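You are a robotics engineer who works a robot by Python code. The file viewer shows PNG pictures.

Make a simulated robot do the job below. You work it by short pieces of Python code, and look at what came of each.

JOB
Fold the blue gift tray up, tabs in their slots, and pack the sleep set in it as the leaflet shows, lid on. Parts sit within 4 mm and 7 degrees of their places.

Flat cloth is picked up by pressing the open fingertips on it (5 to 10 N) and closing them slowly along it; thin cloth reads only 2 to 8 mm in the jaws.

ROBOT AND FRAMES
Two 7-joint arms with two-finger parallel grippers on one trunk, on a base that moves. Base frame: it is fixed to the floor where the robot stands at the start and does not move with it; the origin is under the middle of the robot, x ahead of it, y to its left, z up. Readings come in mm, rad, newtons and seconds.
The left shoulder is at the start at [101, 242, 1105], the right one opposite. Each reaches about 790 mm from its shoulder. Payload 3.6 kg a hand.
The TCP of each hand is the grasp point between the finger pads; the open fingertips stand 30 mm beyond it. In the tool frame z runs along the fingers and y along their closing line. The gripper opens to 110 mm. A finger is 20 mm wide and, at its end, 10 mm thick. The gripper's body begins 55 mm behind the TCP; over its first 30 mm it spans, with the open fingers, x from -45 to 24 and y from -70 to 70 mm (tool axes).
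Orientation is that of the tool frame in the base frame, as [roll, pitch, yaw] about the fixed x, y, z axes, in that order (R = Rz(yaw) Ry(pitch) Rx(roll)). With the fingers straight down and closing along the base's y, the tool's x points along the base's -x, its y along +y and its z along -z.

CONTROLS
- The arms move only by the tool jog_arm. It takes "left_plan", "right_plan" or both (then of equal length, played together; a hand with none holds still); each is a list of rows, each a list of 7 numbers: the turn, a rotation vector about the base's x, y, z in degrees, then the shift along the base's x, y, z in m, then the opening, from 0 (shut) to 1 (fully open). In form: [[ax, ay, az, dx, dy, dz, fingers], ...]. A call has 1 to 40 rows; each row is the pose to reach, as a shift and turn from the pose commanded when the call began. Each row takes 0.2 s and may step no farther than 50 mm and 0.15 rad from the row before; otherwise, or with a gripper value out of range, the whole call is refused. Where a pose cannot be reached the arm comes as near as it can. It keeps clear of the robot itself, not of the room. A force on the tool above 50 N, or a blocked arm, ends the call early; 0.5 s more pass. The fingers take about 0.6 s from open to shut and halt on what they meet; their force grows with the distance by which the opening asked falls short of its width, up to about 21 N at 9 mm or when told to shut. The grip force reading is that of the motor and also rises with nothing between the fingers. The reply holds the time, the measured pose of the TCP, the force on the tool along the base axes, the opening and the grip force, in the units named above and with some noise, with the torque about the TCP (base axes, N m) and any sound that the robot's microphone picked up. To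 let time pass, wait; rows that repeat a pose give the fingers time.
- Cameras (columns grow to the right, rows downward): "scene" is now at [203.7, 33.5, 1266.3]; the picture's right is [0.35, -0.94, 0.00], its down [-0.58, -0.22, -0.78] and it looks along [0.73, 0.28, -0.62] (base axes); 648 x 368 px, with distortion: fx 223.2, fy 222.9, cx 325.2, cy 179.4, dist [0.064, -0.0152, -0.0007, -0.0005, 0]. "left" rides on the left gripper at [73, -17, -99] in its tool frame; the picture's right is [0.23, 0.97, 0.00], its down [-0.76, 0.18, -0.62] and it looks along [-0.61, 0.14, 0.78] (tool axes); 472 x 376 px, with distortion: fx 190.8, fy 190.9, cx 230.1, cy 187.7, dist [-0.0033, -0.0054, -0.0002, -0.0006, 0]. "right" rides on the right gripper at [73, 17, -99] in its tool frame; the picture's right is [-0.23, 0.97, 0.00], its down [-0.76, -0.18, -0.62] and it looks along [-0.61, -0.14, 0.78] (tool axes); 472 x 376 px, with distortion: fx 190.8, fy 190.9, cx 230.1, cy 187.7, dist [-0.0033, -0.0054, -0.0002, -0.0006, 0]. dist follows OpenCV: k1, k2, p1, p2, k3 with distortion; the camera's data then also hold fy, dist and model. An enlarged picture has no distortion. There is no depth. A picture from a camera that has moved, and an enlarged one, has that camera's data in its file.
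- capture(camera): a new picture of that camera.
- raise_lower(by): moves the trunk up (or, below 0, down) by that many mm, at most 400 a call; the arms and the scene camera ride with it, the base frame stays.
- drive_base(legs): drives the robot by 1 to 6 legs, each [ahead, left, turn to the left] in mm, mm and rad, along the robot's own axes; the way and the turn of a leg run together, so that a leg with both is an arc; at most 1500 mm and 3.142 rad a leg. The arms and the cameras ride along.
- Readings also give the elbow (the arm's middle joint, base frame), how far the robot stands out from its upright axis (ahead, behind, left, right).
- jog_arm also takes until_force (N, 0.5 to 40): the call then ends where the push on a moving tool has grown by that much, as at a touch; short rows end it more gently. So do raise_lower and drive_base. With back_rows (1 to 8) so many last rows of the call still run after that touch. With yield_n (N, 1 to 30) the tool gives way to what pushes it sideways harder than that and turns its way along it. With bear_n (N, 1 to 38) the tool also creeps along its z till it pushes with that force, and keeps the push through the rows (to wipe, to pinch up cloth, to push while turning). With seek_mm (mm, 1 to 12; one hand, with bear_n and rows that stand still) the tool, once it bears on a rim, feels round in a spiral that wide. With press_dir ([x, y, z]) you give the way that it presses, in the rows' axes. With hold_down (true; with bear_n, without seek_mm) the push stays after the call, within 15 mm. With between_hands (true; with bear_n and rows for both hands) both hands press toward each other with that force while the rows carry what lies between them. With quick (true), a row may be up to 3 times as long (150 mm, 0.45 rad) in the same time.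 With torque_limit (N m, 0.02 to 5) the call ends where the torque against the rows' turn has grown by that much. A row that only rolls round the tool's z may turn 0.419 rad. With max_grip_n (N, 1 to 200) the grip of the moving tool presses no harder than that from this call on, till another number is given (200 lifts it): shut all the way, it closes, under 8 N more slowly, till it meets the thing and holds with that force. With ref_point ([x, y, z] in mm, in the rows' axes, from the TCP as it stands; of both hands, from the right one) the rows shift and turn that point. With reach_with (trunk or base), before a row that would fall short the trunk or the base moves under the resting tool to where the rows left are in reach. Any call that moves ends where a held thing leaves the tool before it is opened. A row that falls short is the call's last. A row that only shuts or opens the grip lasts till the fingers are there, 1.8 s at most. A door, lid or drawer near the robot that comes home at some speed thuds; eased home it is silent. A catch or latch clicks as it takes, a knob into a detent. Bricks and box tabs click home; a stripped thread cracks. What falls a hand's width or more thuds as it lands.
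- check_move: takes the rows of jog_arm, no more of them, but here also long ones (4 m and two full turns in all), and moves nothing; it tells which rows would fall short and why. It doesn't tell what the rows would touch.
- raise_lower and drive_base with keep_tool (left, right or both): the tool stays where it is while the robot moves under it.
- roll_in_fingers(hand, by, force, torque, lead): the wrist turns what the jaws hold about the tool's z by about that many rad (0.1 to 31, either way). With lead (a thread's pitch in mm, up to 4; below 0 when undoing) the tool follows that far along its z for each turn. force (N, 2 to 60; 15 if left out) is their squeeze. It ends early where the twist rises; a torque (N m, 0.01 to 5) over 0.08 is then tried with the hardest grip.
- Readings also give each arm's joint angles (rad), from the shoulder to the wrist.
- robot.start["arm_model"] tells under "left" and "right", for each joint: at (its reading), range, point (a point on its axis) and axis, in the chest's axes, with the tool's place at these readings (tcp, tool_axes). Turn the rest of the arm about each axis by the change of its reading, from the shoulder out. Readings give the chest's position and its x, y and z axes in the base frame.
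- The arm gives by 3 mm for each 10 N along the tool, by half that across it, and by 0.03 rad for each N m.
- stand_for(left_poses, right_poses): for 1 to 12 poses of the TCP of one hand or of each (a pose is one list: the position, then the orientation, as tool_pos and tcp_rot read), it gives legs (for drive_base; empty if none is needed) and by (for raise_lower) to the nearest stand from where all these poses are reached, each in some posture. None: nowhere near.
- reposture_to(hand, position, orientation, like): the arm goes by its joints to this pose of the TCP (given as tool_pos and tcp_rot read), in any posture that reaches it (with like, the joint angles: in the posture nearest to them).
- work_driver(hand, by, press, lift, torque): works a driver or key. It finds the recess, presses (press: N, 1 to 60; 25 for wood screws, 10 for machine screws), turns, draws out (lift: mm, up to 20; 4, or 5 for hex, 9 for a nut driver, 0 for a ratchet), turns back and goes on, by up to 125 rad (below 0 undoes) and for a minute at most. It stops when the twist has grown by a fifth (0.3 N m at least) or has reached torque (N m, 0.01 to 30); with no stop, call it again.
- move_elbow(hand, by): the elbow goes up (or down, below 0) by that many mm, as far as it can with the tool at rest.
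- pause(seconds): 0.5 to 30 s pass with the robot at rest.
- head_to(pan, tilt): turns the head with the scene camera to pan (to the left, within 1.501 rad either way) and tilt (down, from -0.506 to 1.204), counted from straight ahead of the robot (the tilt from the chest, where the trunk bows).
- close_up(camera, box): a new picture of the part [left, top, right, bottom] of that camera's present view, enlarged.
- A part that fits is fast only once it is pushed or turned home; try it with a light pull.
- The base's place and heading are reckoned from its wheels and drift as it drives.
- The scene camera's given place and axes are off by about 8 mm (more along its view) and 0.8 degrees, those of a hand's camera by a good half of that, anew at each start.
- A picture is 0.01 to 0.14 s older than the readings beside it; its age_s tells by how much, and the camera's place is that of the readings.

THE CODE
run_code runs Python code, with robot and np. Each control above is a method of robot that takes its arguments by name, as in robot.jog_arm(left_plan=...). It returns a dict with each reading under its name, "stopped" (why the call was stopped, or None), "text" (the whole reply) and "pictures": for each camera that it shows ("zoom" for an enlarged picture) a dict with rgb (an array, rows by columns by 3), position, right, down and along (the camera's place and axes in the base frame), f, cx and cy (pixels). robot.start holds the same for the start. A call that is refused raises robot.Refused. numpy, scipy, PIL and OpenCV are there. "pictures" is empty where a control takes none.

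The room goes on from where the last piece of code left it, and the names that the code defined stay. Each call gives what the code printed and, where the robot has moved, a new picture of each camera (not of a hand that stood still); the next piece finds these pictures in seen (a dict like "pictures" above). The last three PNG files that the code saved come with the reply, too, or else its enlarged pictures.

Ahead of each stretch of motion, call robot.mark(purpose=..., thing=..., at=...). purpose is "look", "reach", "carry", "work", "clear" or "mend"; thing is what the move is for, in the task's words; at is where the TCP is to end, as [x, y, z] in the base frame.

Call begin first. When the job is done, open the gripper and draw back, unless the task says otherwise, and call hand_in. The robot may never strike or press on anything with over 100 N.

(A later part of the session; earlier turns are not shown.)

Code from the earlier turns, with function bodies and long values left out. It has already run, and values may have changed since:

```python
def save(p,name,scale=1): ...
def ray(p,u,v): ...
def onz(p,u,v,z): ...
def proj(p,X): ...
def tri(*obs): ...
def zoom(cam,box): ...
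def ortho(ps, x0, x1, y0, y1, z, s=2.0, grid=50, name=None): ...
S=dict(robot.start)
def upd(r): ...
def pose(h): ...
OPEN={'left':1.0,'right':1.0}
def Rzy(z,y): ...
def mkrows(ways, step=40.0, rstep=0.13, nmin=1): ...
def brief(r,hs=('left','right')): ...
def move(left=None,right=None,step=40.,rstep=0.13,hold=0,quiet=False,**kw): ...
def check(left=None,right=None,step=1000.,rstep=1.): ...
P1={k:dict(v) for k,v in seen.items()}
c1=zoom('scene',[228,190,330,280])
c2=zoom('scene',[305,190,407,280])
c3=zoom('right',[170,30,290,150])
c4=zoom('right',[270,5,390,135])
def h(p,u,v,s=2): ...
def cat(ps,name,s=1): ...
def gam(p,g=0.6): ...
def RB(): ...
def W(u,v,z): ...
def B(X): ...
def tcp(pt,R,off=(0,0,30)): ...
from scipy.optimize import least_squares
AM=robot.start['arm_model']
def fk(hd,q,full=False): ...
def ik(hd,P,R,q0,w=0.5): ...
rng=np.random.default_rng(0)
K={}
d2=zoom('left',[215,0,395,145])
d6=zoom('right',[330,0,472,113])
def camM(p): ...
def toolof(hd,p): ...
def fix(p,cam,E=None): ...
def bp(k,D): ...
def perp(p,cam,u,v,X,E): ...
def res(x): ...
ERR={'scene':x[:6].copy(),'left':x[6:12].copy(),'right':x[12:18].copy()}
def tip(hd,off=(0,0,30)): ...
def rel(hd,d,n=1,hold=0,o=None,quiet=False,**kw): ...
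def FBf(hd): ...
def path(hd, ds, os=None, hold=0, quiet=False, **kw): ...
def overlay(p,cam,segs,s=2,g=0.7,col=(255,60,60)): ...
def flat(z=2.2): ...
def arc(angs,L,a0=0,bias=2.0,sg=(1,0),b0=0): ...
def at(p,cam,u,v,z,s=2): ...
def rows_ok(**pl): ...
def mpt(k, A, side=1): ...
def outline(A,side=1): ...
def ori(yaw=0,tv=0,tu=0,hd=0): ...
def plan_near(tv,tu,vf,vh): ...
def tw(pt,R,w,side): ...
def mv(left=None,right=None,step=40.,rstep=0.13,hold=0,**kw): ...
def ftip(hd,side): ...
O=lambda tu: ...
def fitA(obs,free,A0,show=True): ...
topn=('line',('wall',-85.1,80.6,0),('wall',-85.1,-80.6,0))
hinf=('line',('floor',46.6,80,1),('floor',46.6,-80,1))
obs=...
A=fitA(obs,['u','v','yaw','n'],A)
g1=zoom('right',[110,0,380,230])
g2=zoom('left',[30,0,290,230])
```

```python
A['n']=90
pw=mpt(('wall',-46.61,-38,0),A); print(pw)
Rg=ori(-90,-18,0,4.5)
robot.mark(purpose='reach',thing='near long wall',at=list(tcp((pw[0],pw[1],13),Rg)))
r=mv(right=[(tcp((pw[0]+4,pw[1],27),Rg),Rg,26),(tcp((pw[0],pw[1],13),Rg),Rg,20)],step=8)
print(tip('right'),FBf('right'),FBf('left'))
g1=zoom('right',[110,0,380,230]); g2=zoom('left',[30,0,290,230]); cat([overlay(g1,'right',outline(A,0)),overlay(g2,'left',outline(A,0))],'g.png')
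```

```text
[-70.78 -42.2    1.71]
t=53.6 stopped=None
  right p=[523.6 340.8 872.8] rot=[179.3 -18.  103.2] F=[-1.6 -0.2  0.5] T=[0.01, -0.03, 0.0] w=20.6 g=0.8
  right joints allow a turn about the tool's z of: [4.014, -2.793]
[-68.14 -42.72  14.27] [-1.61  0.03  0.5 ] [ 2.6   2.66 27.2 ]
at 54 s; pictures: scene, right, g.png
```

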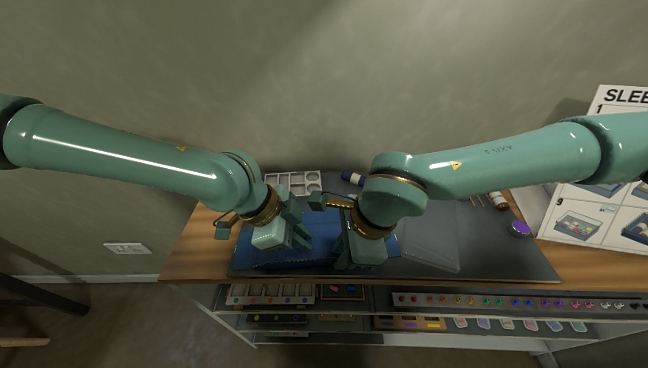

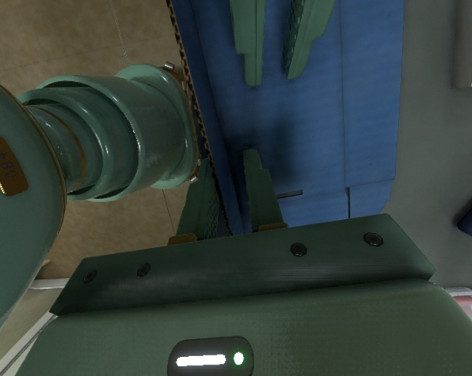

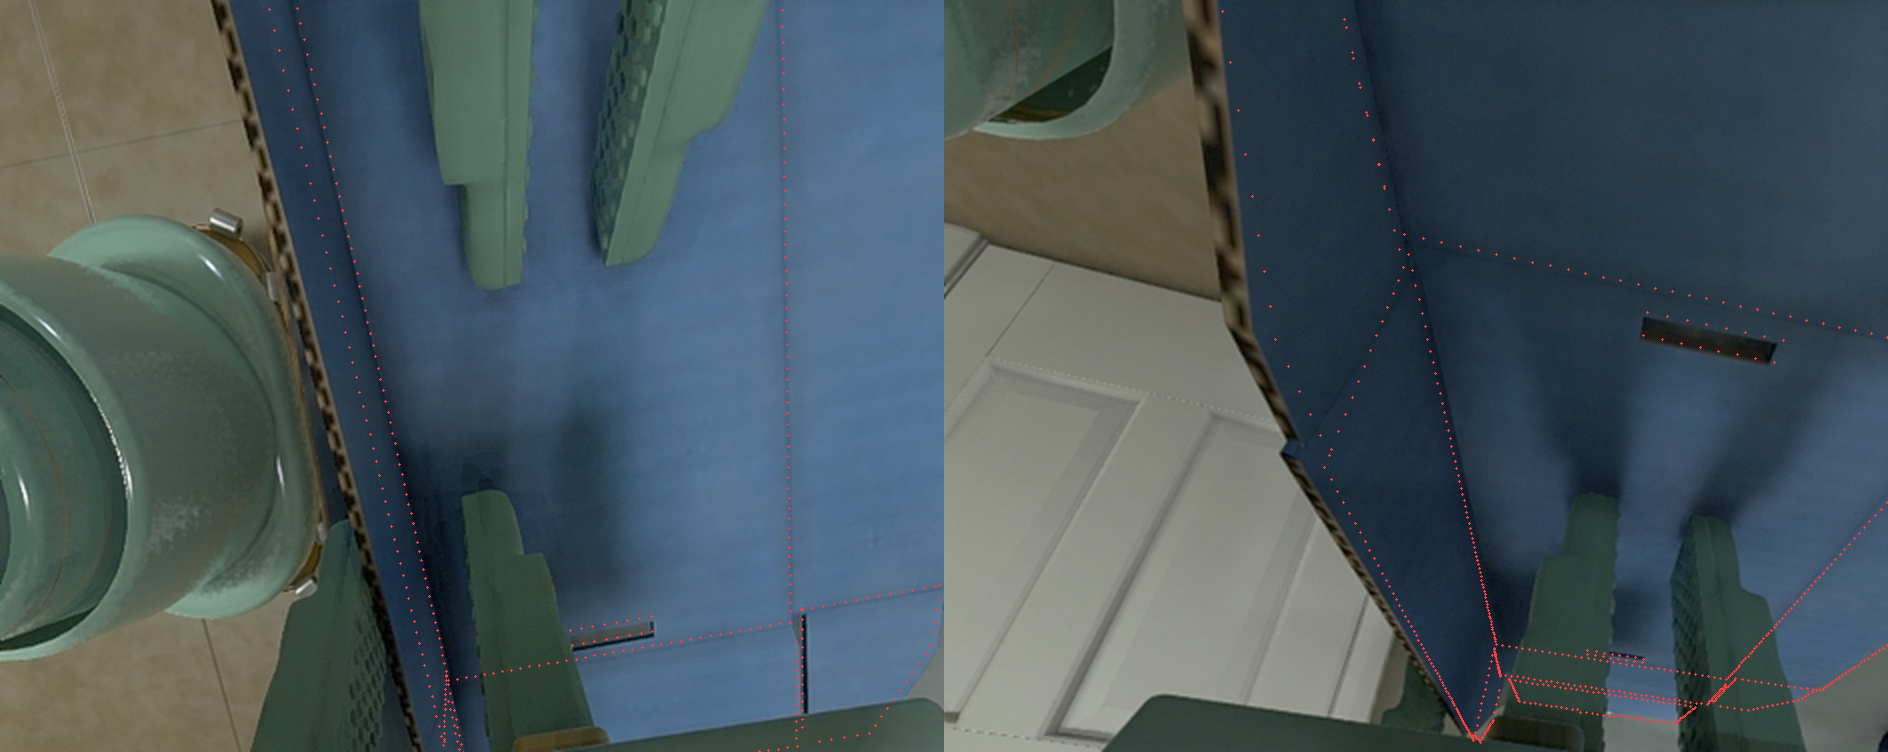

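```python
robot.mark(purpose='look',thing='near long wall: rest angle',at=list(tcp((-75,-42,14),Rg)))
r=rel('right',(-6,0,0),3,hold=2,o=36)
print(ftip('right',-1),FBf('right'),FBf('left'))
g1=zoom('right',[110,0,380,230]); g2=zoom('left',[30,0,290,230]); A['n']=75; cat([overlay(g1,'right',outline(A,0)),overlay(g2,'left',outline(A,0))],'g.png')
```

```text
t=54.7 stopped=None
  left p=[546.7 430.1 863. ] rot=[179.9  28.4 100. ] F=[ 2.4  2.2 26.9] T=[-0.08, -0.07, 0.12] w=15.9 g=0.0
  right p=[518.5 341.8 871.9] rot=[179.3 -18.  103.2] F=[-0.1 -0.2 -0.3] T=[0.01, 0.06, -0.02] w=35.7 g=0.0
  right joints allow a turn about the tool's z of: [4.014, -2.793]
[-90.82 -42.49  13.16] [-0.13 -0.18 -0.3 ] [ 2.69  1.84 26.9 ]
at 55 s; pictures: scene, right, g.png
```

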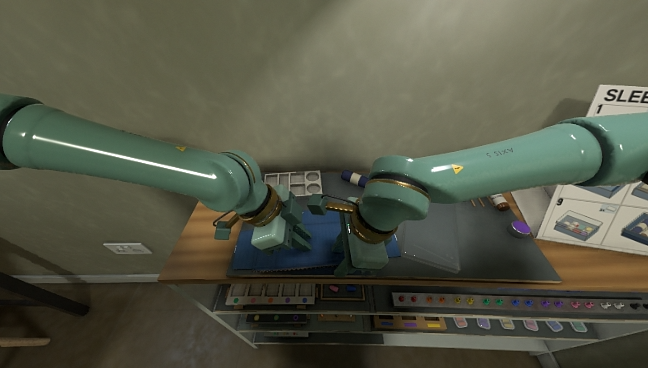

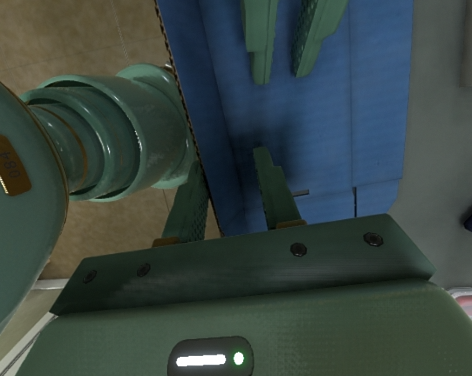

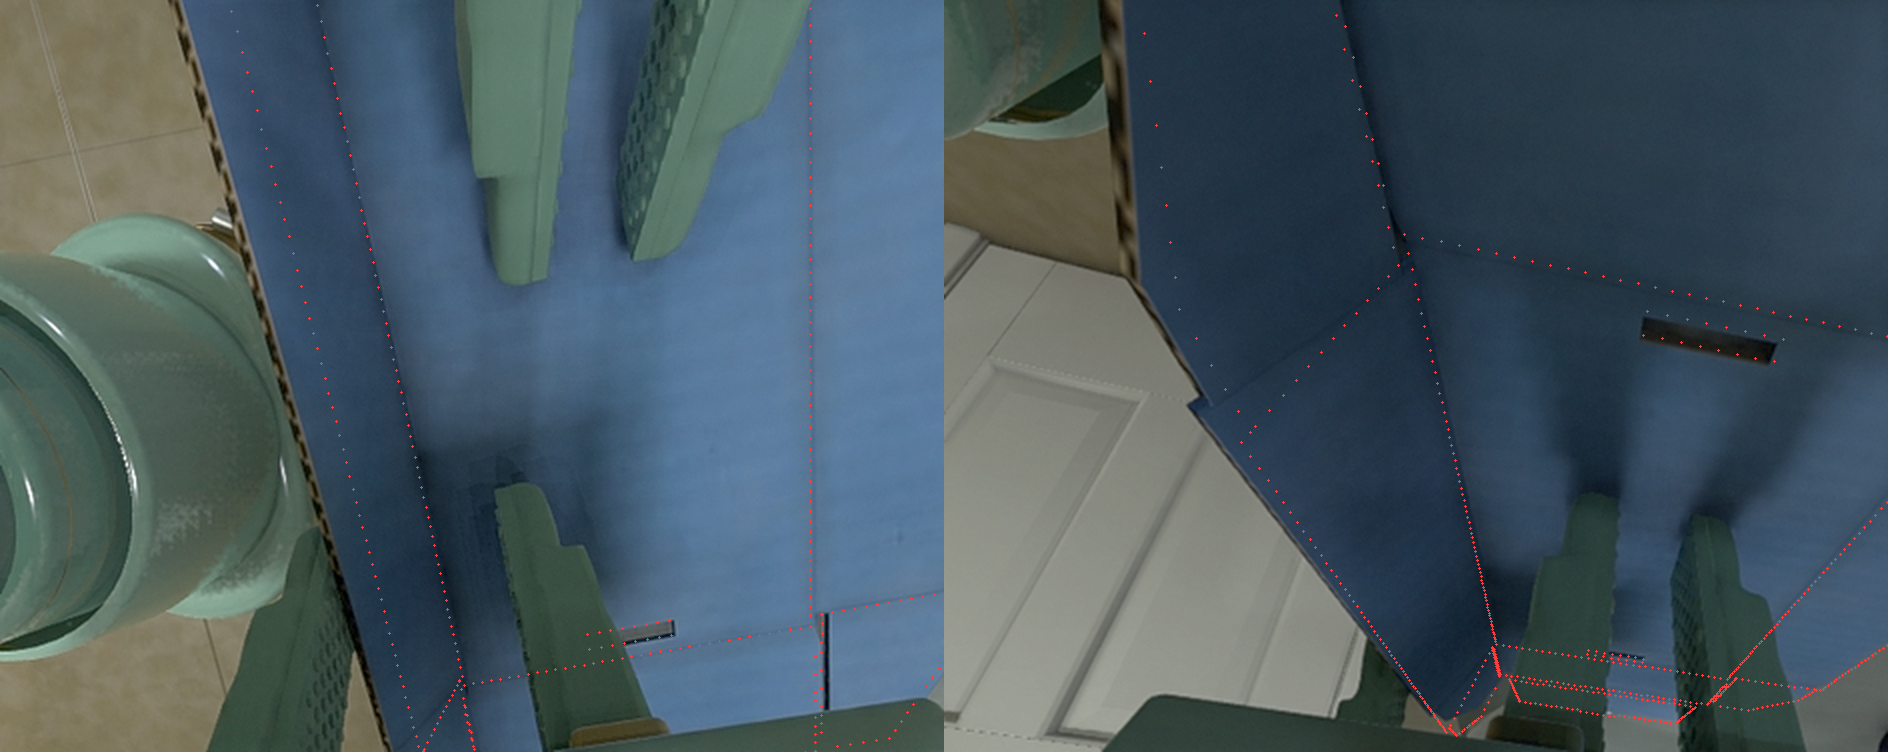

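```python
A['n']=61
pl=tip('left'); print(pl)
RLh=ori(-90,28,0,2)
robot.mark(purpose='work',thing='blue gift tray: hold the floor clear of the fold',at=list(tcp((-9,18,7),RLh)))
r=mv(left=[(tcp(pl+[0,0,13],RLh),RLh,None),(tcp((-9,18,19),RLh),RLh,12),(tcp((-9,18,13),RLh),RLh,12)],step=[7,12,7])
r=upd(robot.jog_arm(left_plan=[[0,0,0,0,0,0,OPEN['left']]]*6,bear_n=24,press_dir=[0,0,-1],hold_down=True)); brief(r,['left'])
print(tip('left',(10,0,30)))
robot.mark(purpose='work',thing='near long wall: press the crease over',at=list(tw((-45,-42,12),Rg,26,-1)[0]))
r=mv(right=[tw((-84,-42,24),Rg,30,-1),tw((-70,-42,29),Rg,26,-1),tw((-55,-42,28),Rg,26,-1),tw((-48,-42,22),Rg,26,-1),tw((-45,-42,15),Rg,26,-1)],step=5,hold=2,until_force=16)
print(ftip('right',-1),FBf('right'),FBf('left'))
g1=zoom('right',[110,0,380,230]); g2=zoom('left',[30,0,290,230]); A['n']=150; cat([overlay(g1,'right',outline(A,0)),overlay(g2,'left',outline(A,0))],'g.png')
```

```text
[-31.6   18.87   6.6 ]
t=56.0 stopped=None
  left p=[567.1 432.5 864.3] rot=[-179.6   27.3  100.3] F=[-2.9  2.9 13.6] T=[0.01, 0.06, 0.01] w=11.4 g=0.0
  left joints allow a turn about the tool's z of: [2.967, -2.967]
t=57.5 stopped=None
  left p=[567.1 432.6 864.1] rot=[-179.7   27.6  100.3] F=[-3.3  1.7 25.3] T=[-0.02, 0.04, -0.03] w=11.4 g=0.0
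  left joints allow a turn about the tool's z of: [2.967, -2.967]
[-11.55  27.63   2.88]
t=61.0 stopped=stopped in row 15 (right hand): the force on the tool changed by as much as was asked; the commanded pose now lies on the row's line, as far along as the tool got
  right p=[556.7 347.9 880.3] rot=[-178.8  -18.3  102.2] F=[-4.4 -1.6  2.2] T=[-0.08, 0.19, -0.02] w=27.0 g=2.7
  right joints allow a turn about the tool's z of: [4.014, -2.618] | stopped in row 15 (right hand): the force on the tool changed by as much as was asked; the commanded pose now lies on the row's line, as far along as the tool got
[-48.69 -41.35  22.11] [-4.58 -0.96  2.2 ] [-0.21  0.64 23.2 ]
at 61 s; pictures: scene, right, left, g.png
```

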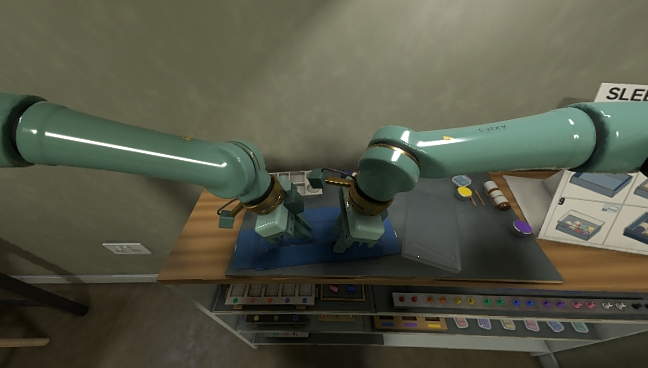

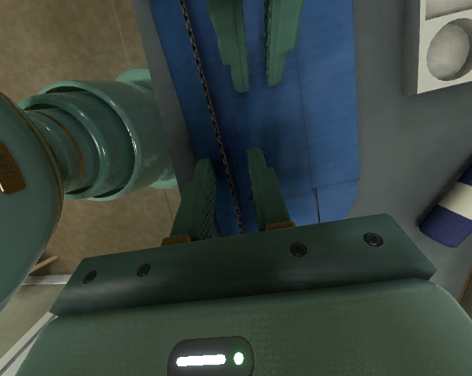

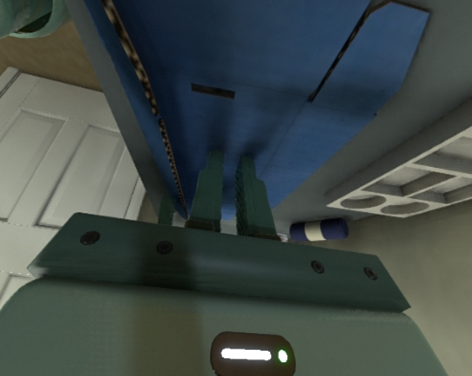

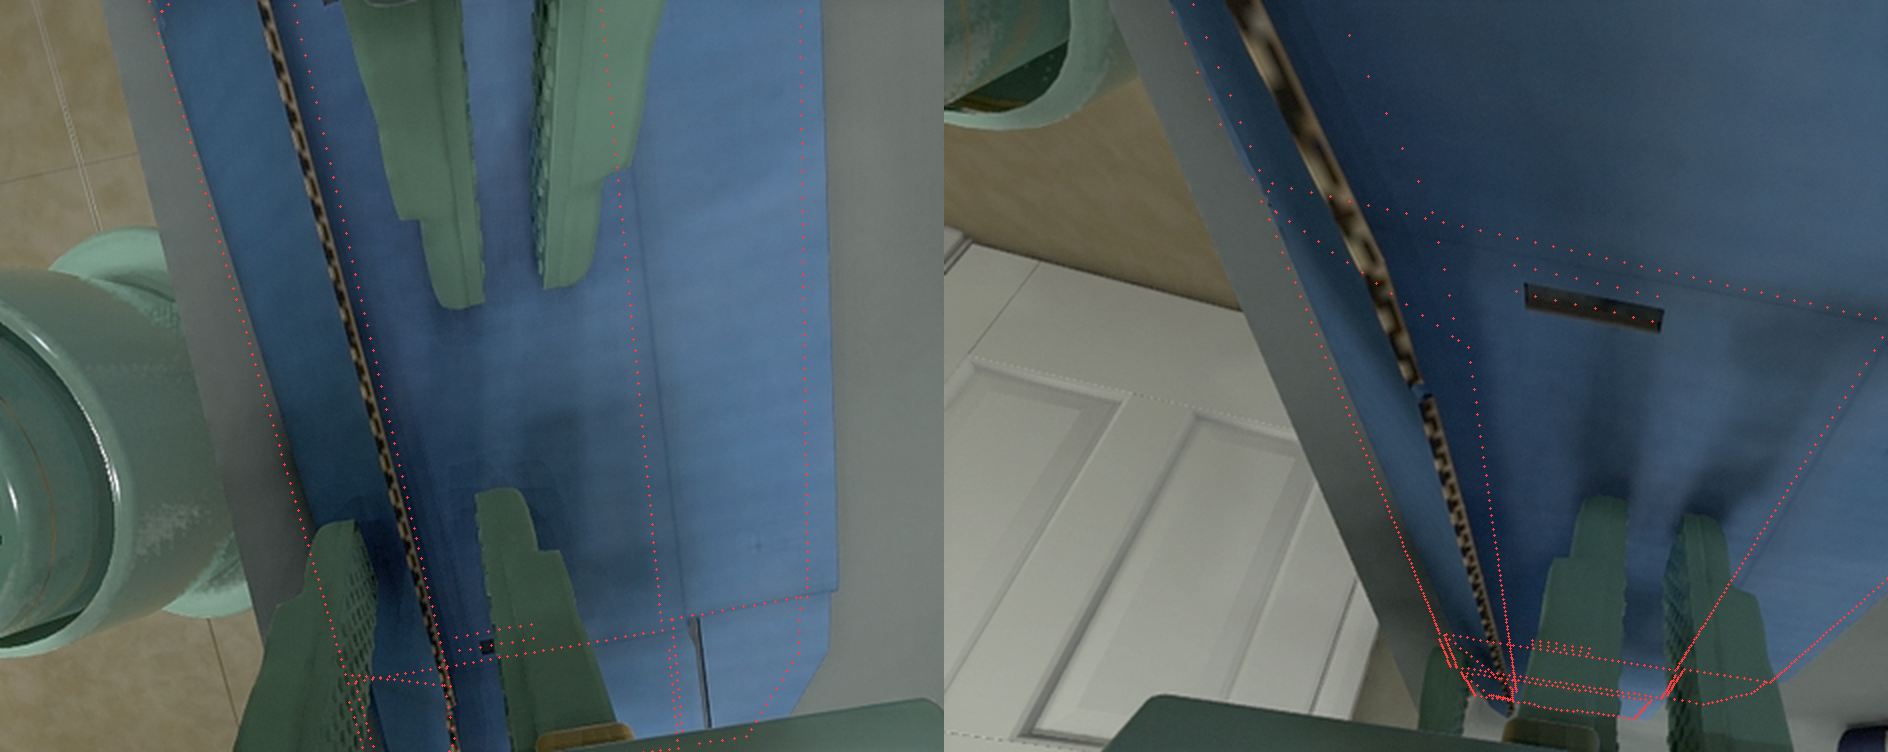

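```python
obs=[(('wall',-85.1,80.6,0),'left',h(g2,1426-944,397)),(('floor',-10.9,74.8),'left',h(g2,1524-944,307)),(('floor',10.9,74.8),'left',h(g2,1661-944,333)),
(topn,'right',h(g1,268,10)),(topn,'right',h(g1,448,720)),(('wall',85.1,-80.6),'right',h(g1,837,590)),(('floor',46.6,-80.6),'right',h(g1,690,619)),(hinf,'right',h(g1,636,190))]
A=fitA(obs,['u','v','yaw','n'],A)
A['n']=68; pw=mpt(('wall',-46.61,-40,0),A); print(pw)
robot.mark(purpose='reach',thing='near long wall',at=list(tcp((pw[0]-5,-42,14),Rg)))
r=mv(right=[tw((-62,-42,26),Rg,30,-1),tw((pw[0]-22,-42,15),Rg,36,-1)],step=9,hold=1)
print(ftip('right',-1),FBf('right'),FBf('left'))
g1=zoom('right',[110,0,380,230]); g2=zoom('left',[30,0,290,230]); cat([overlay(g1,'right',outline(A,0)),overlay(g2,'left',outline(A,0))],'g.png')
```

```text
{'u': -23.0, 'v': -1.8, 'yaw': 6.1, 'n': 134.9} res [0.6 0.8 0.5 0.3 1.8 0.5 1.1 0.2]
[-65.07 -46.5    1.71]
t=62.5 stopped=None
  right p=[523.4 342.4 872.6] rot=[179.5 -17.9 102.7] F=[-0.2 -0.5 -0.3] T=[0.01, -0.01, -0.01] w=36.1 g=0.1
  right joints allow a turn about the tool's z of: [4.014, -2.793]
[-86.1  -42.53  13.88] [-0.27 -0.47 -0.3 ] [-1.37  1.71 23.4 ]
at 63 s; pictures: scene, right, g.png
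```

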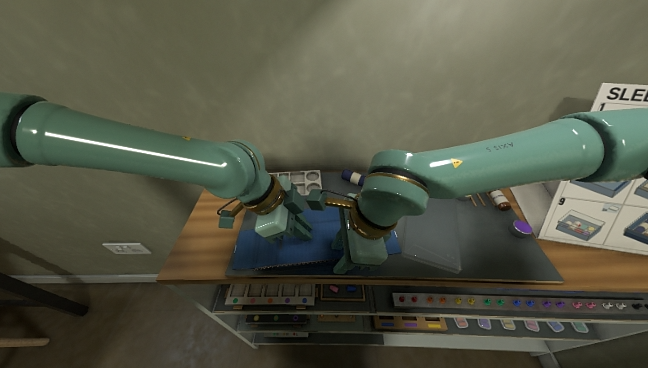

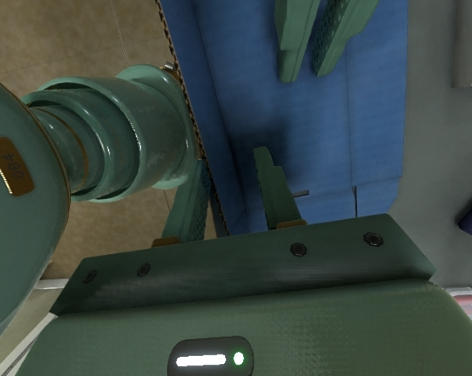

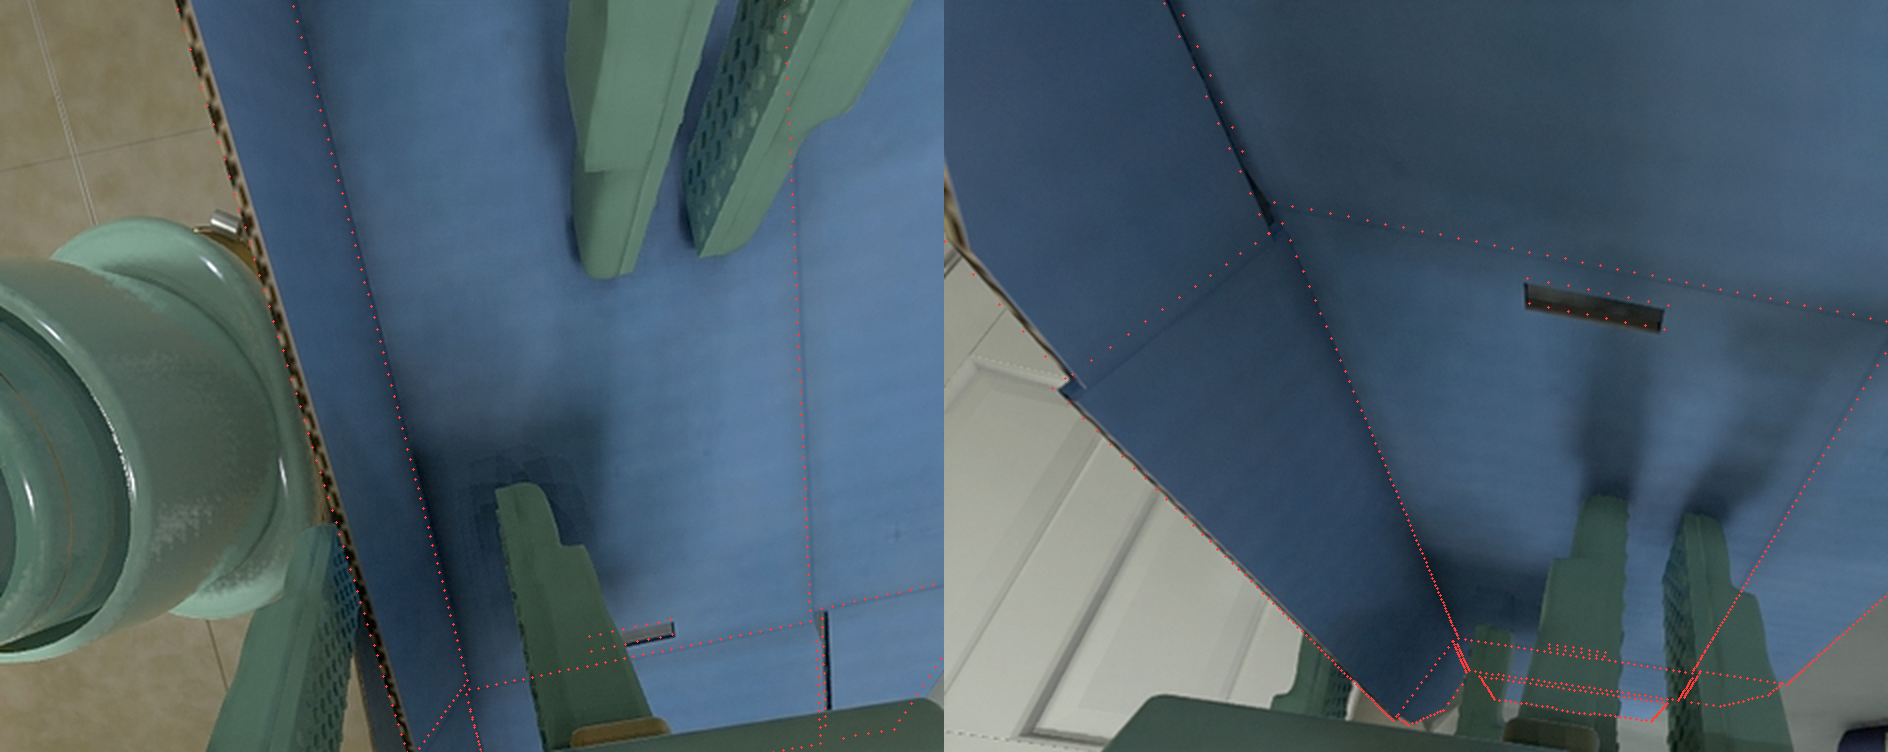

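```python
print('lid near-left bottom',at(c2,'scene',1020,548,0.4),'edge',at(c2,'scene',1088,10,10),at(c2,'scene',1027,515,10))
print('insert base',at(c1,'scene',510,101,.4),at(c1,'scene',1004,62,.4))
def T3(*o):
    X,e=tri(*[(fix(p,cam),(u+.5)/s-.5,(v+.5)/s-.5) for p,cam,u,v,s in o]); return B(X).round(1),e
print('ins top near-right',T3((c1,'scene',1004,36,2),(d6,'right',1418-944,445,2),(c3,'right',744,697,2)))
print('ins top near-left',T3((c1,'scene',500,73,2),(d2,'left',1813-944,548,2),(c4,'right',1525-944,668,2)))
print('board back',at(K['s_ins'],'scene',118,120,.4,1.4),'bench back',at(K['s_ins'],'scene',50,107,-5.6,1.4))
e1=zoom('scene',[60,200,240,310]); save(e1,'e1.png')
s1=P1['scene']; l1_=P1['left']
print('socket',T3((s1,'scene',126,248,1),(l1_,'left',294,146,1)))
print('skirting',at(s1,'scene',100,283,-830,1),at(s1,'scene',30,280,-830,1))
```

```text
lid near-left bottom [ -53.76 -169.65    0.4 ] edge [ 109.69 -223.46   10.  ] [ -49.95 -169.89   10.  ]
insert base [ 80.59 136.29   0.4 ] [96.29 -8.65  0.4 ]
ins top near-right (array([92.3, -9.3, 16.3]), [0.7, 1.6, 2.3])
ins top near-left (array([ 80.2, 136.3,  13.5]), [0.3, 0.3, 0.0])
board back [185.05 169.99   0.4 ] bench back [196.77 195.09  -5.6 ]
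socket (array([ 181.1,  792.1, -434. ]), [1.6, 1.6])
skirting [ 187.72 1172.85 -830.  ] [ 205.74 1542.67 -830.  ]
at 63 s; pictures: e1.png
```

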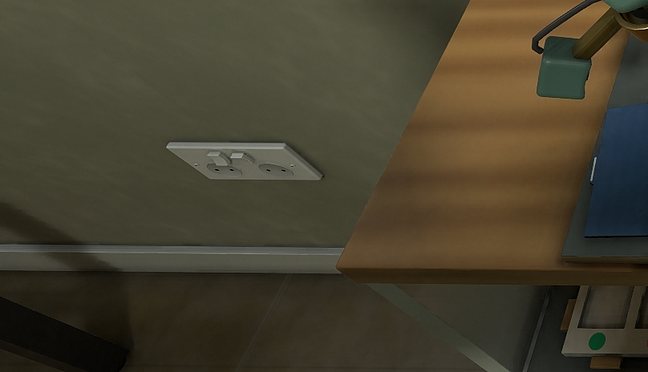

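```python
A['n']=67.5
def rigid(A,k): return mpt(k,A)
pg=mpt(('wall',-46.6-14,-40,0),A); Rg=ori(-90,-18,-22.5,A['yaw']); print(pg)
robot.mark(purpose='reach',thing='near long wall: grip it',at=list(tcp(pg,Rg)))
r=mv(right=[(tcp(pg+[0,0,1],Rg),Rg,18)],rstep=.1)
r=mv(right=[(tcp(pg,Rg),Rg,0)],hold=1)
print(tip('right'),FBf('right'),FBf('left'))
```

```text
[-70.39 -47.07  14.63]
t=63.7 stopped=None
  right p=[512.6 332.2 872.4] rot=[156.4 -16.7 111.8] F=[ 0.1  0.4 -0.3] T=[0.0, -0.01, 0.0] w=18.3 g=0.0
  right joints allow a turn about the tool's z of: [3.491, -4.189]
t=64.3 stopped=None
  right p=[511.2 333.3 871.2] rot=[156.4 -16.7 111.3] F=[-0.4 -2.9  2.1] T=[-0.06, 0.02, 0.07] w=2.3 g=21.1
  right joints allow a turn about the tool's z of: [3.316, -4.189]
[-71.13 -47.24  14.86] [-0.81 -2.81  2.1 ] [-0.15  1.74 23.2 ]
at 64 s; pictures: scene, right
```

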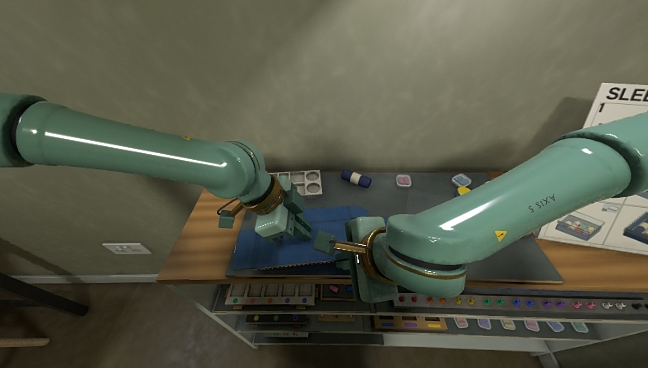

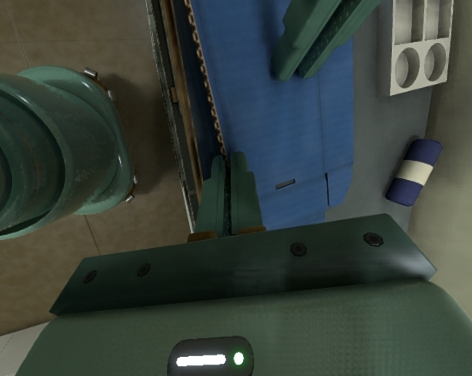

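```python
RLr=ori(-90,18,26,0); Rg0=ori(-90,-18,-23.5,0)
pl=tip('left'); dz=np.array([0,0,7.5])
Rm=ori(-90,23,10,1)
robot.mark(purpose='reach',thing='far long wall: lift the blank and get a finger beyond its edge',at=list(tw((76,24,50),RLr,60,1)[0]))
r=mv(left=[(tcp(pl+[2,3,32],RLh),RLh,None),tw(np.array([45,24,62])+dz,Rm,40,1),tw(np.array([76,24,50])+dz,RLr,60,1)],
     right=[(None,None,None),(tcp((-71.5,-42,30),ori(-90,-18,-23,3)),ori(-90,-18,-23,3),None),(tcp((-72,-36,47),Rg0),Rg0,None)],step=[14,14,12],rstep=.09)
print(ftip('left',1),tip('right'),FBf('right'))
A.update(u=-20,v=4,yaw=0,z=30,ry=4)
g1=zoom('right',[150,0,420,230]); g2=zoom('left',[100,0,400,230]); cat([overlay(g1,'right',outline(A,1)),overlay(g2,'left',outline(A,1))],'g.png')
```

```text
left hand would fall short: row 6, 7, 8, 9, 10, 11 (row 6: joint 1, 2 at its end (1 is at the shoulder); short by 4.0 mm and 0.017 rad; another posture of the arm reaches the last pose; with reach_with the robot looks for a place from which the rows are in reach)
Traceback (most recent call last):
  File "code51", line 6, in <module>
    r=mv(left=[(tcp(pl+[2,3,32],RLh),RLh,None),tw(np.array([45,24,62])+dz,Rm,40,1),tw(np.array([76,24,50])+dz,RLr,60,1)],
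  File "code41", line 8, in mv
    if not rows_ok(**pl): raise RuntimeError('not in reach')
                          ^^^^^^^^^^^^^^^^^^^^^^^^^^^^^^^^^^
RuntimeError: not in reach
at 64 s; pictures: scene
```

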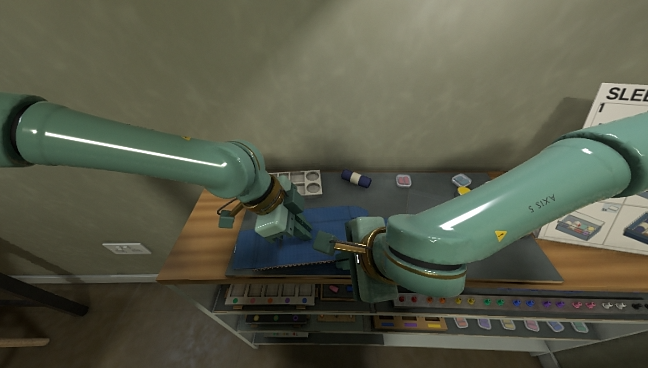

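```python
print(S['left_joint angles'],B(S['left_elbow']),B(S['chest position']),S['trunk travel left (down, up)'])
rgL=np.array(AM['left']['range'])
tg=[tw((76,24,50),RLr,60,1),tw((55,24,10),RLr,60,1),tw((25,24,28),ori(-90,28,0),30,1)]
for P,R,_ in tg:
    q,e=ik('left',P,R,np.array(S['left_joint angles'])); print('near',q,round(e,1),B(fk('left',q,True)[2][3]).round())
P,R,_=tg[0]; sol=[]
for i in range(70):
    q,e=ik('left',P,R,rng.uniform(rgL[:,0],rgL[:,1]))
    if e<1: sol.append(q)
for q in sorted(sol,key=lambda q:np.abs(q-S['left_joint angles']).sum())[:25]: print(q,B(fk('left',q,True)[2][3]).round())
```

```text
[-1.119, 2.555, 1.065, 2.046, 1.873, -0.782, 0.007] [-86.44 373.02 320.6 ] [-371.88  -22.35  277.4 ] [-221.0, 542.0]
near [-1.15  2.57  1.26  1.63  2.66 -1.38 -0.22] 53.8 [-84. 369. 317.]
near [-1.15  2.57  1.15  1.7   2.6  -1.24 -0.28] 52.4 [-84. 370. 314.]
near [-1.12  2.53  1.13  1.97  2.04 -0.87 -0.15] 0.0 [-91. 380. 322.]
[ 1.47  0.29 -1.08  1.3   2.57 -2.32  0.37] [-62. 288. 187.]
[ 1.73  0.36 -1.53  1.3   2.67 -1.91  0.05] [-55. 305. 254.]
[ 1.46  0.29 -1.07  1.3   2.57 -2.34  0.38] [-63. 287. 185.]
[ 1.45  0.28 -1.04  1.3   2.57 -2.37  0.41] [-63. 285. 181.]
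[ 1.44  0.28 -1.04  1.3   2.57 -2.37  0.41] [-63. 284. 180.]
[ 1.77  0.36 -1.6   1.3   2.69 -1.86  0.  ] [-54. 305. 265.]
[ 1.43  0.27 -1.01  1.3   2.57 -2.41  0.44] [-64. 282. 176.]
[ 1.42  0.26 -0.99  1.3   2.58 -2.44  0.46] [-65. 280. 173.]
[ 1.8   0.36 -1.64  1.3   2.71 -1.83 -0.03] [-54. 305. 270.]
[ 1.39  0.25 -0.95  1.3   2.58 -2.49  0.51] [-66. 276. 167.]
[ 1.39  0.24 -0.93  1.3   2.59 -2.52  0.52] [-67. 275. 165.]
[ 1.37  0.23 -0.9   1.3   2.6  -2.57  0.56] [-68. 271. 161.]
[ 1.33  0.19 -0.81  1.3   2.65 -2.71  0.68] [-71. 262. 150.]
[ 1.92  0.34 -1.85  1.3   2.81 -1.69 -0.16] [-54. 300. 302.]
[ 1.3   0.16 -0.75  1.3   2.73 -2.86  0.81] [-73. 254. 142.]
[ 2.28  0.08 -2.55  1.3  -2.86 -1.41 -0.71] [-67. 231. 396.]
[ 2.28  0.08 -2.55  1.3  -2.86 -1.41 -0.71] [-67. 231. 396.]
[ 2.28  0.08 -2.55  1.3  -2.86 -1.41 -0.71] [-67. 231. 396.]
[ 2.28  0.08 -2.55  1.3  -2.86 -1.41 -0.71] [-67. 231. 396.]
[ 2.28  0.08 -2.55  1.3  -2.86 -1.41 -0.71] [-67. 231. 396.]
[ 2.28  0.08 -2.55  1.3  -2.86 -1.41 -0.71] [-67. 231. 396.]
[ 2.21  0.17 -2.39  1.3  -0.73  1.44  1.74] [-62. 255. 378.]
[ 2.07  0.28 -2.11  1.3  -1.06  1.55  1.88] [-56. 284. 341.]
[ 2.01  0.31 -2.    1.3  -1.19  1.61  1.92] [-55. 292. 324.]
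[ 1.98  0.32 -1.94  1.3  -1.25  1.64  1.93] [-55. 295. 317.]
at 64 s; pictures: none, as the robot has not moved
```

```python
def iktest(hd,tg,shift=(0,0,0),q0=None):
    q=np.array(S[hd+'_joint angles'] if q0 is None else q0); out=[]
    rg=np.array(AM[hd]['range'])
    for P,R,_ in tg:
        q,e=ik(hd,P-RB().apply(shift),R,q); out.append((round(float(e),1),round(float(np.min(np.minimum(q-rg[:,0],rg[:,1]-q))),2)))
    return out,q
for tv,v,tu in[(28,40,24),(28,55,24),(32,55,22),(35,50,24)]:
    R=ori(-90,tv,tu)
    tg=[tw((74,v,42),R,60,1),tw((55,v,10),R,60,1),tw((25,v,28),ori(-90,28,0),30,1)]
    for sh in[(0,0,0),(0,-50,0),(0,0,60),(0,-90,0),(0,-60,60),(0,0,-60)]:
        print(tv,v,tu,sh,iktest('left',tg,sh)[0])
```

```text
28 40 24 (0, 0, 0) [(22.4, 0.0), (21.3, 0.0), (0.0, 0.05)]
28 40 24 (0, -50, 0) [(0.0, 0.0), (0.0, 0.0), (0.0, 0.12)]
28 40 24 (0, 0, 60) [(38.7, 0.0), (42.4, 0.0), (0.0, 0.0)]
28 40 24 (0, -90, 0) [(0.4, 0.0), (0.0, 0.0), (0.0, 0.08)]
28 40 24 (0, -60, 60) [(9.9, 0.0), (12.8, 0.0), (0.0, 0.02)]
28 40 24 (0, 0, -60) [(14.2, 0.0), (8.4, 0.0), (0.0, 0.08)]
28 55 24 (0, 0, 0) [(14.5, 0.0), (13.2, 0.0), (0.0, 0.1)]
28 55 24 (0, -50, 0) [(0.0, 0.0), (0.0, 0.0), (0.0, 0.1)]
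28 55 24 (0, 0, 60) [(30.9, 0.0), (34.4, 0.0), (0.0, 0.0)]
28 55 24 (0, -90, 0) [(0.9, 0.0), (0.0, 0.0), (0.0, 0.07)]
28 55 24 (0, -60, 60) [(6.1, 0.0), (6.8, 0.0), (0.0, 0.08)]
28 55 24 (0, 0, -60) [(6.3, 0.0), (0.2, 0.0), (0.0, 0.07)]
32 55 22 (0, 0, 0) [(4.2, 0.0), (3.4, 0.0), (0.0, 0.06)]
32 55 22 (0, -50, 0) [(0.0, 0.0), (0.0, 0.0), (0.0, 0.14)]
32 55 22 (0, 0, 60) [(21.9, 0.0), (26.1, 0.0), (0.0, 0.0)]
32 55 22 (0, -90, 0) [(0.0, 0.0), (0.0, 0.0), (0.0, 0.11)]
32 55 22 (0, -60, 60) [(5.9, 0.0), (6.5, 0.0), (0.0, 0.04)]
32 55 22 (0, 0, -60) [(0.0, 0.0), (0.0, 0.0), (0.0, 0.11)]
35 50 24 (0, 0, 0) [(6.4, 0.0), (5.2, 0.0), (0.0, 0.0)]
35 50 24 (0, -50, 0) [(6.8, 0.0), (3.5, 0.0), (0.0, 0.18)]
35 50 24 (0, 0, 60) [(24.3, 0.0), (28.8, 0.0), (0.0, 0.0)]
35 50 24 (0, -90, 0) [(8.6, 0.0), (4.5, 0.0), (0.0, 0.14)]
35 50 24 (0, -60, 60) [(15.2, 0.0), (16.0, 0.0), (0.0, 0.02)]
35 50 24 (0, 0, -60) [(3.0, 0.0), (0.0, 0.0), (0.0, 0.14)]
at 64 s; pictures: none, as the robot has not moved
```

```python
def jpath(hd,qa,qb,n=10):
    for t in np.linspace(0,1,n+1):
        P,M,pts_=fk(hd,qa+(qb-qa)*t,True); print(round(t,2),'tcp',B(P).round(),'z',RB().inv().apply(M[:,2]).round(2),'wrist',B(pts_[5]).round(),'elbow',B(pts_[3]).round())
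qa,e=ik('left',tcp((-20,50,70),RLh),RLh,np.array(S['left_joint angles'])); print(qa,e)
qb,e=ik('left',tcp((20,50,90),ori(-90,20,10)),ori(-90,20,10),np.array([1.73,.36,-1.53,1.6,2.6,-1.9,.05])); print(qb,e)
jpath('left',qa,qb)
qb2,e=ik('left',tcp((20,50,90),ori(-90,20,10)),ori(-90,20,10),np.array([2.0,.3,-2,1.6,-1.2,1.6,1.9])); print(qb2,e)
```

```text
[-0.98  2.4   1.12  2.14  2.08 -0.91 -0.06] 0.0007378353965957788
[ 1.74  0.61 -1.43  1.78  2.36 -1.72  0.14] 0.0010885774578583388
0.0 tcp [-20.  64.  96.] z [ 0.02 -0.47 -0.88] wrist [-24. 153. 264.] elbow [-121.  412.  350.]
0.1 tcp [ 25. 177. 117.] z [ 0.18 -0.33 -0.93] wrist [ -9. 239. 293.] elbow [-180.  455.  381.]
0.2 tcp [ 36. 276. 137.] z [ 0.28 -0.25 -0.93] wrist [-17. 323. 313.] elbow [-243.  491.  383.]
0.3 tcp [ 24. 345. 140.] z [ 0.32 -0.25 -0.91] wrist [-37. 393. 313.] elbow [-295.  516.  355.]
0.4 tcp [ 11. 374. 123.] z [ 0.33 -0.33 -0.88] wrist [-52. 437. 291.] elbow [-326.  529.  308.]
0.5 tcp [  9. 362.  98.] z [ 0.31 -0.45 -0.84] wrist [-50. 448. 257.] elbow [-327.  531.  253.]
0.6 tcp [ 18. 314.  80.] z [ 0.24 -0.58 -0.78] wrist [-26. 425. 228.] elbow [-299.  520.  205.]
0.7 tcp [ 31. 244.  77.] z [ 0.12 -0.67 -0.73] wrist [  9. 371. 217.] elbow [-248.  497.  176.]
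0.8 tcp [ 36. 168.  88.] z [-0.03 -0.67 -0.74] wrist [ 42. 295. 230.] elbow [-186.  465.  176.]
0.9 tcp [ 32. 102. 104.] z [-0.14 -0.56 -0.82] wrist [ 59. 209. 259.] elbow [-128.  424.  206.]
1.0 tcp [ 25.  60. 118.] z [-0.16 -0.34 -0.93] wrist [ 56. 125. 294.] elbow [-85. 376. 261.]
[ 2.14  0.57 -1.95  1.78 -1.35  1.3   2.24] 0.0016774613477673079
at 64 s; pictures: none, as the robot has not moved
```

```python
RLr=ori(-90,18,26,0)
Ro=ori(-90,22,0)
qa,e=ik('left',tcp((-10,230,85),Ro),Ro,np.array(S['left_joint angles'])); print(qa,e)
Pt,Rt,_=tw((76,30,75),RLr,60,1)
qb,e=ik('left',Pt,Rt,np.array([1.73,.36,-1.53,1.3,2.6,-1.9,.05])); print(qb,e)
jpath('left',qa,qb)
print(iktest('left',[tw((55,24,10),RLr,60,1),tw((25,24,28),ori(-90,28,0),30,1),(tcp((-20,57,15),ori(-90)),ori(-90),0),(tcp((-20,110,0),ori(-90)),ori(-90),0),(tcp((-20,110,40),ori(0)),ori(0),0),(tcp((125,60,3),ori(0)),ori(0),0)],q0=qb))
```

```text
[-0.89  1.95  1.09  2.06  2.36 -1.38 -0.44] 0.001984240766748339
[ 1.78  0.38 -1.52  1.31  2.73 -1.96  0.08] 0.0003069655309904169
0.0 tcp [-10. 241. 113.] z [ 0.   -0.37 -0.93] wrist [-10. 312. 289.] elbow [-227.  501.  323.]
0.1 tcp [ -7. 319. 119.] z [ 0.07 -0.37 -0.93] wrist [-21. 390. 295.] elbow [-278.  520.  318.]
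0.2 tcp [-16. 372. 111.] z [ 0.12 -0.43 -0.89] wrist [-40. 454. 281.] elbow [-319.  530.  290.]
0.3 tcp [-23. 392.  88.] z [ 0.15 -0.54 -0.83] wrist [-52. 494. 246.] elbow [-339.  531.  246.]
0.4 tcp [-19. 377.  60.] z [ 0.14 -0.66 -0.74] wrist [-45. 503. 200.] elbow [-334.  522.  196.]
0.5 tcp [ -1. 331.  40.] z [ 0.07 -0.77 -0.63] wrist [-15. 478. 159.] elbow [-303.  504.  153.]
0.6 tcp [ 22. 264.  35.] z [-0.05 -0.84 -0.54] wrist [ 31. 423. 139.] elbow [-253.  477.  127.]
0.7 tcp [ 41. 189.  46.] z [-0.21 -0.83 -0.52] wrist [ 80. 346. 145.] elbow [-192.  443.  126.]
0.8 tcp [ 50. 120.  67.] z [-0.36 -0.73 -0.58] wrist [119. 259. 177.] elbow [-132.  402.  152.]
0.9 tcp [54. 67. 90.] z [-0.44 -0.56 -0.7 ] wrist [138. 173. 224.] elbow [-84. 357. 201.]
1.0 tcp [ 62.  39. 114.] z [-0.42 -0.31 -0.85] wrist [141.  98. 276.] elbow [-56. 310. 268.]
([(0.0, 0.32), (0.0, 0.54), (0.0, 0.52), (0.0, 0.44), (0.0, 0.43), (0.0, 0.69)], array([ 1.85,  0.29, -1.82,  1.33,  2.16, -1.62,  1.5 ]))
at 64 s; pictures: none, as the robot has not moved
```

```python
HP=np.array([[0,0,30],[0,60,30],[0,-60,30],[95,-17,-90],[95,-17,-130],[24,70,-55],[24,-70,-55],[-45,70,-55],[-45,-70,-55]],float)
def jstat(hd,qa,qb):
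    zs=[];us=[];dv=[];Pa=fk(hd,qa)[0];Pb=fk(hd,qb)[0]; ln=0;pp=Pa
    for t in np.linspace(0,1,21):
        P,M,pts_=fk(hd,qa+(qb-qa)*t,True); X=np.array([B(P+M@p) for p in HP]); zs.append(X[:,2].min()); us.append(max(X[:,0].max(),B(pts_[5])[0]+55))
        s_=np.clip((P-Pa)@(Pb-Pa)/((Pb-Pa)@(Pb-Pa)),0,1); dv.append(np.linalg.norm(P-Pa-s_*(Pb-Pa))); ln+=np.linalg.norm(P-pp);pp=P
    return round(min(zs)),round(max(us)),round(max(dv)),round(ln)
for va,za,tva in[(200,90,20),(230,110,10),(180,100,25)]:
    Ra=ori(-90,tva,0); qa,e=ik('left',tcp((-10,va,za),Ra),Ra,np.array(S['left_joint angles']))
    for (tu,tv) in[(10,15),(20,15)]:
        Pt,Rt,_=tw((60,40,100),ori(-90,tv,tu),60,1)
        for seed in([1.73,.36,-1.53,1.3,2.6,-1.9,.05],[2.0,.4,-1.9,1.4,2.7,-1.5,-.1],[2.2,.3,-2.2,1.4,2.7,-1.3,-.3]):
            qb,e2=ik('left',Pt,Rt,np.array(seed)); print((va,za,tva),(tu,tv),qa.round(1),qb.round(1),round(e+e2,1),jstat('left',qa,qb))
```

```text
(200, 90, 20) (10, 15) [-0.9  2.1  1.1  2.1  2.3 -1.3 -0.3] [ 1.8  0.5 -1.5  1.7  2.4 -1.8  0.2] 0.0 (33, 130, 158, 519)
(200, 90, 20) (10, 15) [-0.9  2.1  1.1  2.1  2.3 -1.3 -0.3] [ 2.1  0.5 -1.9  1.7  2.6 -1.5 -0.1] 0.0 (48, 127, 142, 492)
(200, 90, 20) (10, 15) [-0.9  2.1  1.1  2.1  2.3 -1.3 -0.3] [ 2.3  0.4 -2.1  1.7  2.7 -1.3 -0.3] 0.0 (57, 123, 130, 509)
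(200, 90, 20) (20, 15) [-0.9  2.1  1.1  2.1  2.3 -1.3 -0.3] [ 1.8  0.4 -1.5  1.5  2.7 -1.9  0.2] 0.0 (21, 164, 166, 544)
(200, 90, 20) (20, 15) [-0.9  2.1  1.1  2.1  2.3 -1.3 -0.3] [ 2.1  0.4 -1.9  1.5  2.8 -1.6 -0.1] 0.0 (32, 161, 152, 519)
(200, 90, 20) (20, 15) [-0.9  2.1  1.1  2.1  2.3 -1.3 -0.3] [ 2.2  0.4 -2.   1.5  2.9 -1.6 -0.2] 0.0 (35, 160, 146, 520)
(230, 110, 10) (10, 15) [-0.7  2.1  0.9  2.1  2.4 -1.5 -0.3] [ 1.8  0.5 -1.5  1.7  2.4 -1.8  0.2] 0.0 (41, 131, 144, 519)
(230, 110, 10) (10, 15) [-0.7  2.1  0.9  2.1  2.4 -1.5 -0.3] [ 2.1  0.5 -1.9  1.7  2.6 -1.5 -0.1] 0.0 (56, 128, 129, 489)
(230, 110, 10) (10, 15) [-0.7  2.1  0.9  2.1  2.4 -1.5 -0.3] [ 2.3  0.4 -2.1  1.7  2.7 -1.3 -0.3] 0.0 (64, 124, 118, 499)
(230, 110, 10) (20, 15) [-0.7  2.1  0.9  2.1  2.4 -1.5 -0.3] [ 1.8  0.4 -1.5  1.5  2.7 -1.9  0.2] 0.0 (30, 164, 151, 541)
(230, 110, 10) (20, 15) [-0.7  2.1  0.9  2.1  2.4 -1.5 -0.3] [ 2.1  0.4 -1.9  1.5  2.8 -1.6 -0.1] 0.0 (41, 161, 138, 513)
(230, 110, 10) (20, 15) [-0.7  2.1  0.9  2.1  2.4 -1.5 -0.3] [ 2.2  0.4 -2.   1.5  2.9 -1.6 -0.2] 0.0 (44, 160, 132, 511)
(180, 100, 25) (10, 15) [-0.9  2.   1.1  2.1  2.4 -1.3 -0.4] [ 1.8  0.5 -1.5  1.7  2.4 -1.8  0.2] 0.0 (39, 131, 169, 522)
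(180, 100, 25) (10, 15) [-0.9  2.   1.1  2.1  2.4 -1.3 -0.4] [ 2.1  0.5 -1.9  1.7  2.6 -1.5 -0.1] 0.0 (55, 127, 153, 496)
(180, 100, 25) (10, 15) [-0.9  2.   1.1  2.1  2.4 -1.3 -0.4] [ 2.3  0.4 -2.1  1.7  2.7 -1.3 -0.3] 0.0 (65, 122, 140, 516)
(180, 100, 25) (20, 15) [-0.9  2.   1.1  2.1  2.4 -1.3 -0.4] [ 1.8  0.4 -1.5  1.5  2.7 -1.9  0.2] 0.0 (27, 164, 178, 548)
(180, 100, 25) (20, 15) [-0.9  2.   1.1  2.1  2.4 -1.3 -0.4] [ 2.1  0.4 -1.9  1.5  2.8 -1.6 -0.1] 0.0 (39, 160, 163, 524)
(180, 100, 25) (20, 15) [-0.9  2.   1.1  2.1  2.4 -1.3 -0.4] [ 2.2  0.4 -2.   1.5  2.9 -1.6 -0.2] 0.0 (43, 160, 157, 526)
at 64 s; pictures: none, as the robot has not moved
```

```python
Ra=ori(-90,10,0); pl=tip('left')
robot.mark(purpose='clear',thing='blue gift tray: left hand lets go, to change its posture',at=list(tcp((-10,230,128),Ra)))
r=mv(left=[(tcp(pl+[0,12,45],RLh),RLh,None),(tcp((-10,230,135),Ra),Ra,60)],step=[20,40])
Pt,Rt,_=tw((62,40,105),ori(-90,15,10),60,1)
qb,e2=ik('left',Pt,Rt,np.array([2.1,.45,-1.95,1.6,2.6,-1.45,-.15])); st=jstat('left',np.array(S['left_joint angles']),qb); print(qb,st)
if st[0]>50 and st[2]<190:
    robot.mark(purpose='reach',thing='far long wall',at=list(Pt))
    r=upd(robot.reposture_to(hand='left',position=list(map(float,Pt)),orientation=list(map(float,Rt.as_euler('xyz'))),like=list(map(float,qb)))); brief(r); print(S['left_joint angles'])
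```

```text
t=66.6 stopped=None
  left p=[539.3 632.4 985.1] rot=[-179.7    9.9   98. ] F=[-0.3 -0.2  0.3] T=[0.03, -0.02, 0.03] w=59.8 g=0.0
  left joints allow a turn about the tool's z of: [2.967, -3.84]
[ 2.18  0.47 -1.93  1.69  2.59 -1.44 -0.1 ] (68, 130, 127, 486)
t=71.7 stopped=None
  left p=[614.2 453.5 969.2] rot=[-169.8   14.8  100.8] F=[ 0.4 -0.3 -0.4] T=[0.03, -0.02, -0.03] w=59.8 g=0.2
  right p=[511.7 334.4 872. ] rot=[156.3 -16.7 111.5] F=[-0.7  0.   4.6] T=[-0.03, -0.05, 0.03] w=2.3 g=21.1
[2.136, 0.48, -1.871, 1.686, 2.56, -1.478, -0.065]
at 72 s; pictures: scene, left
```

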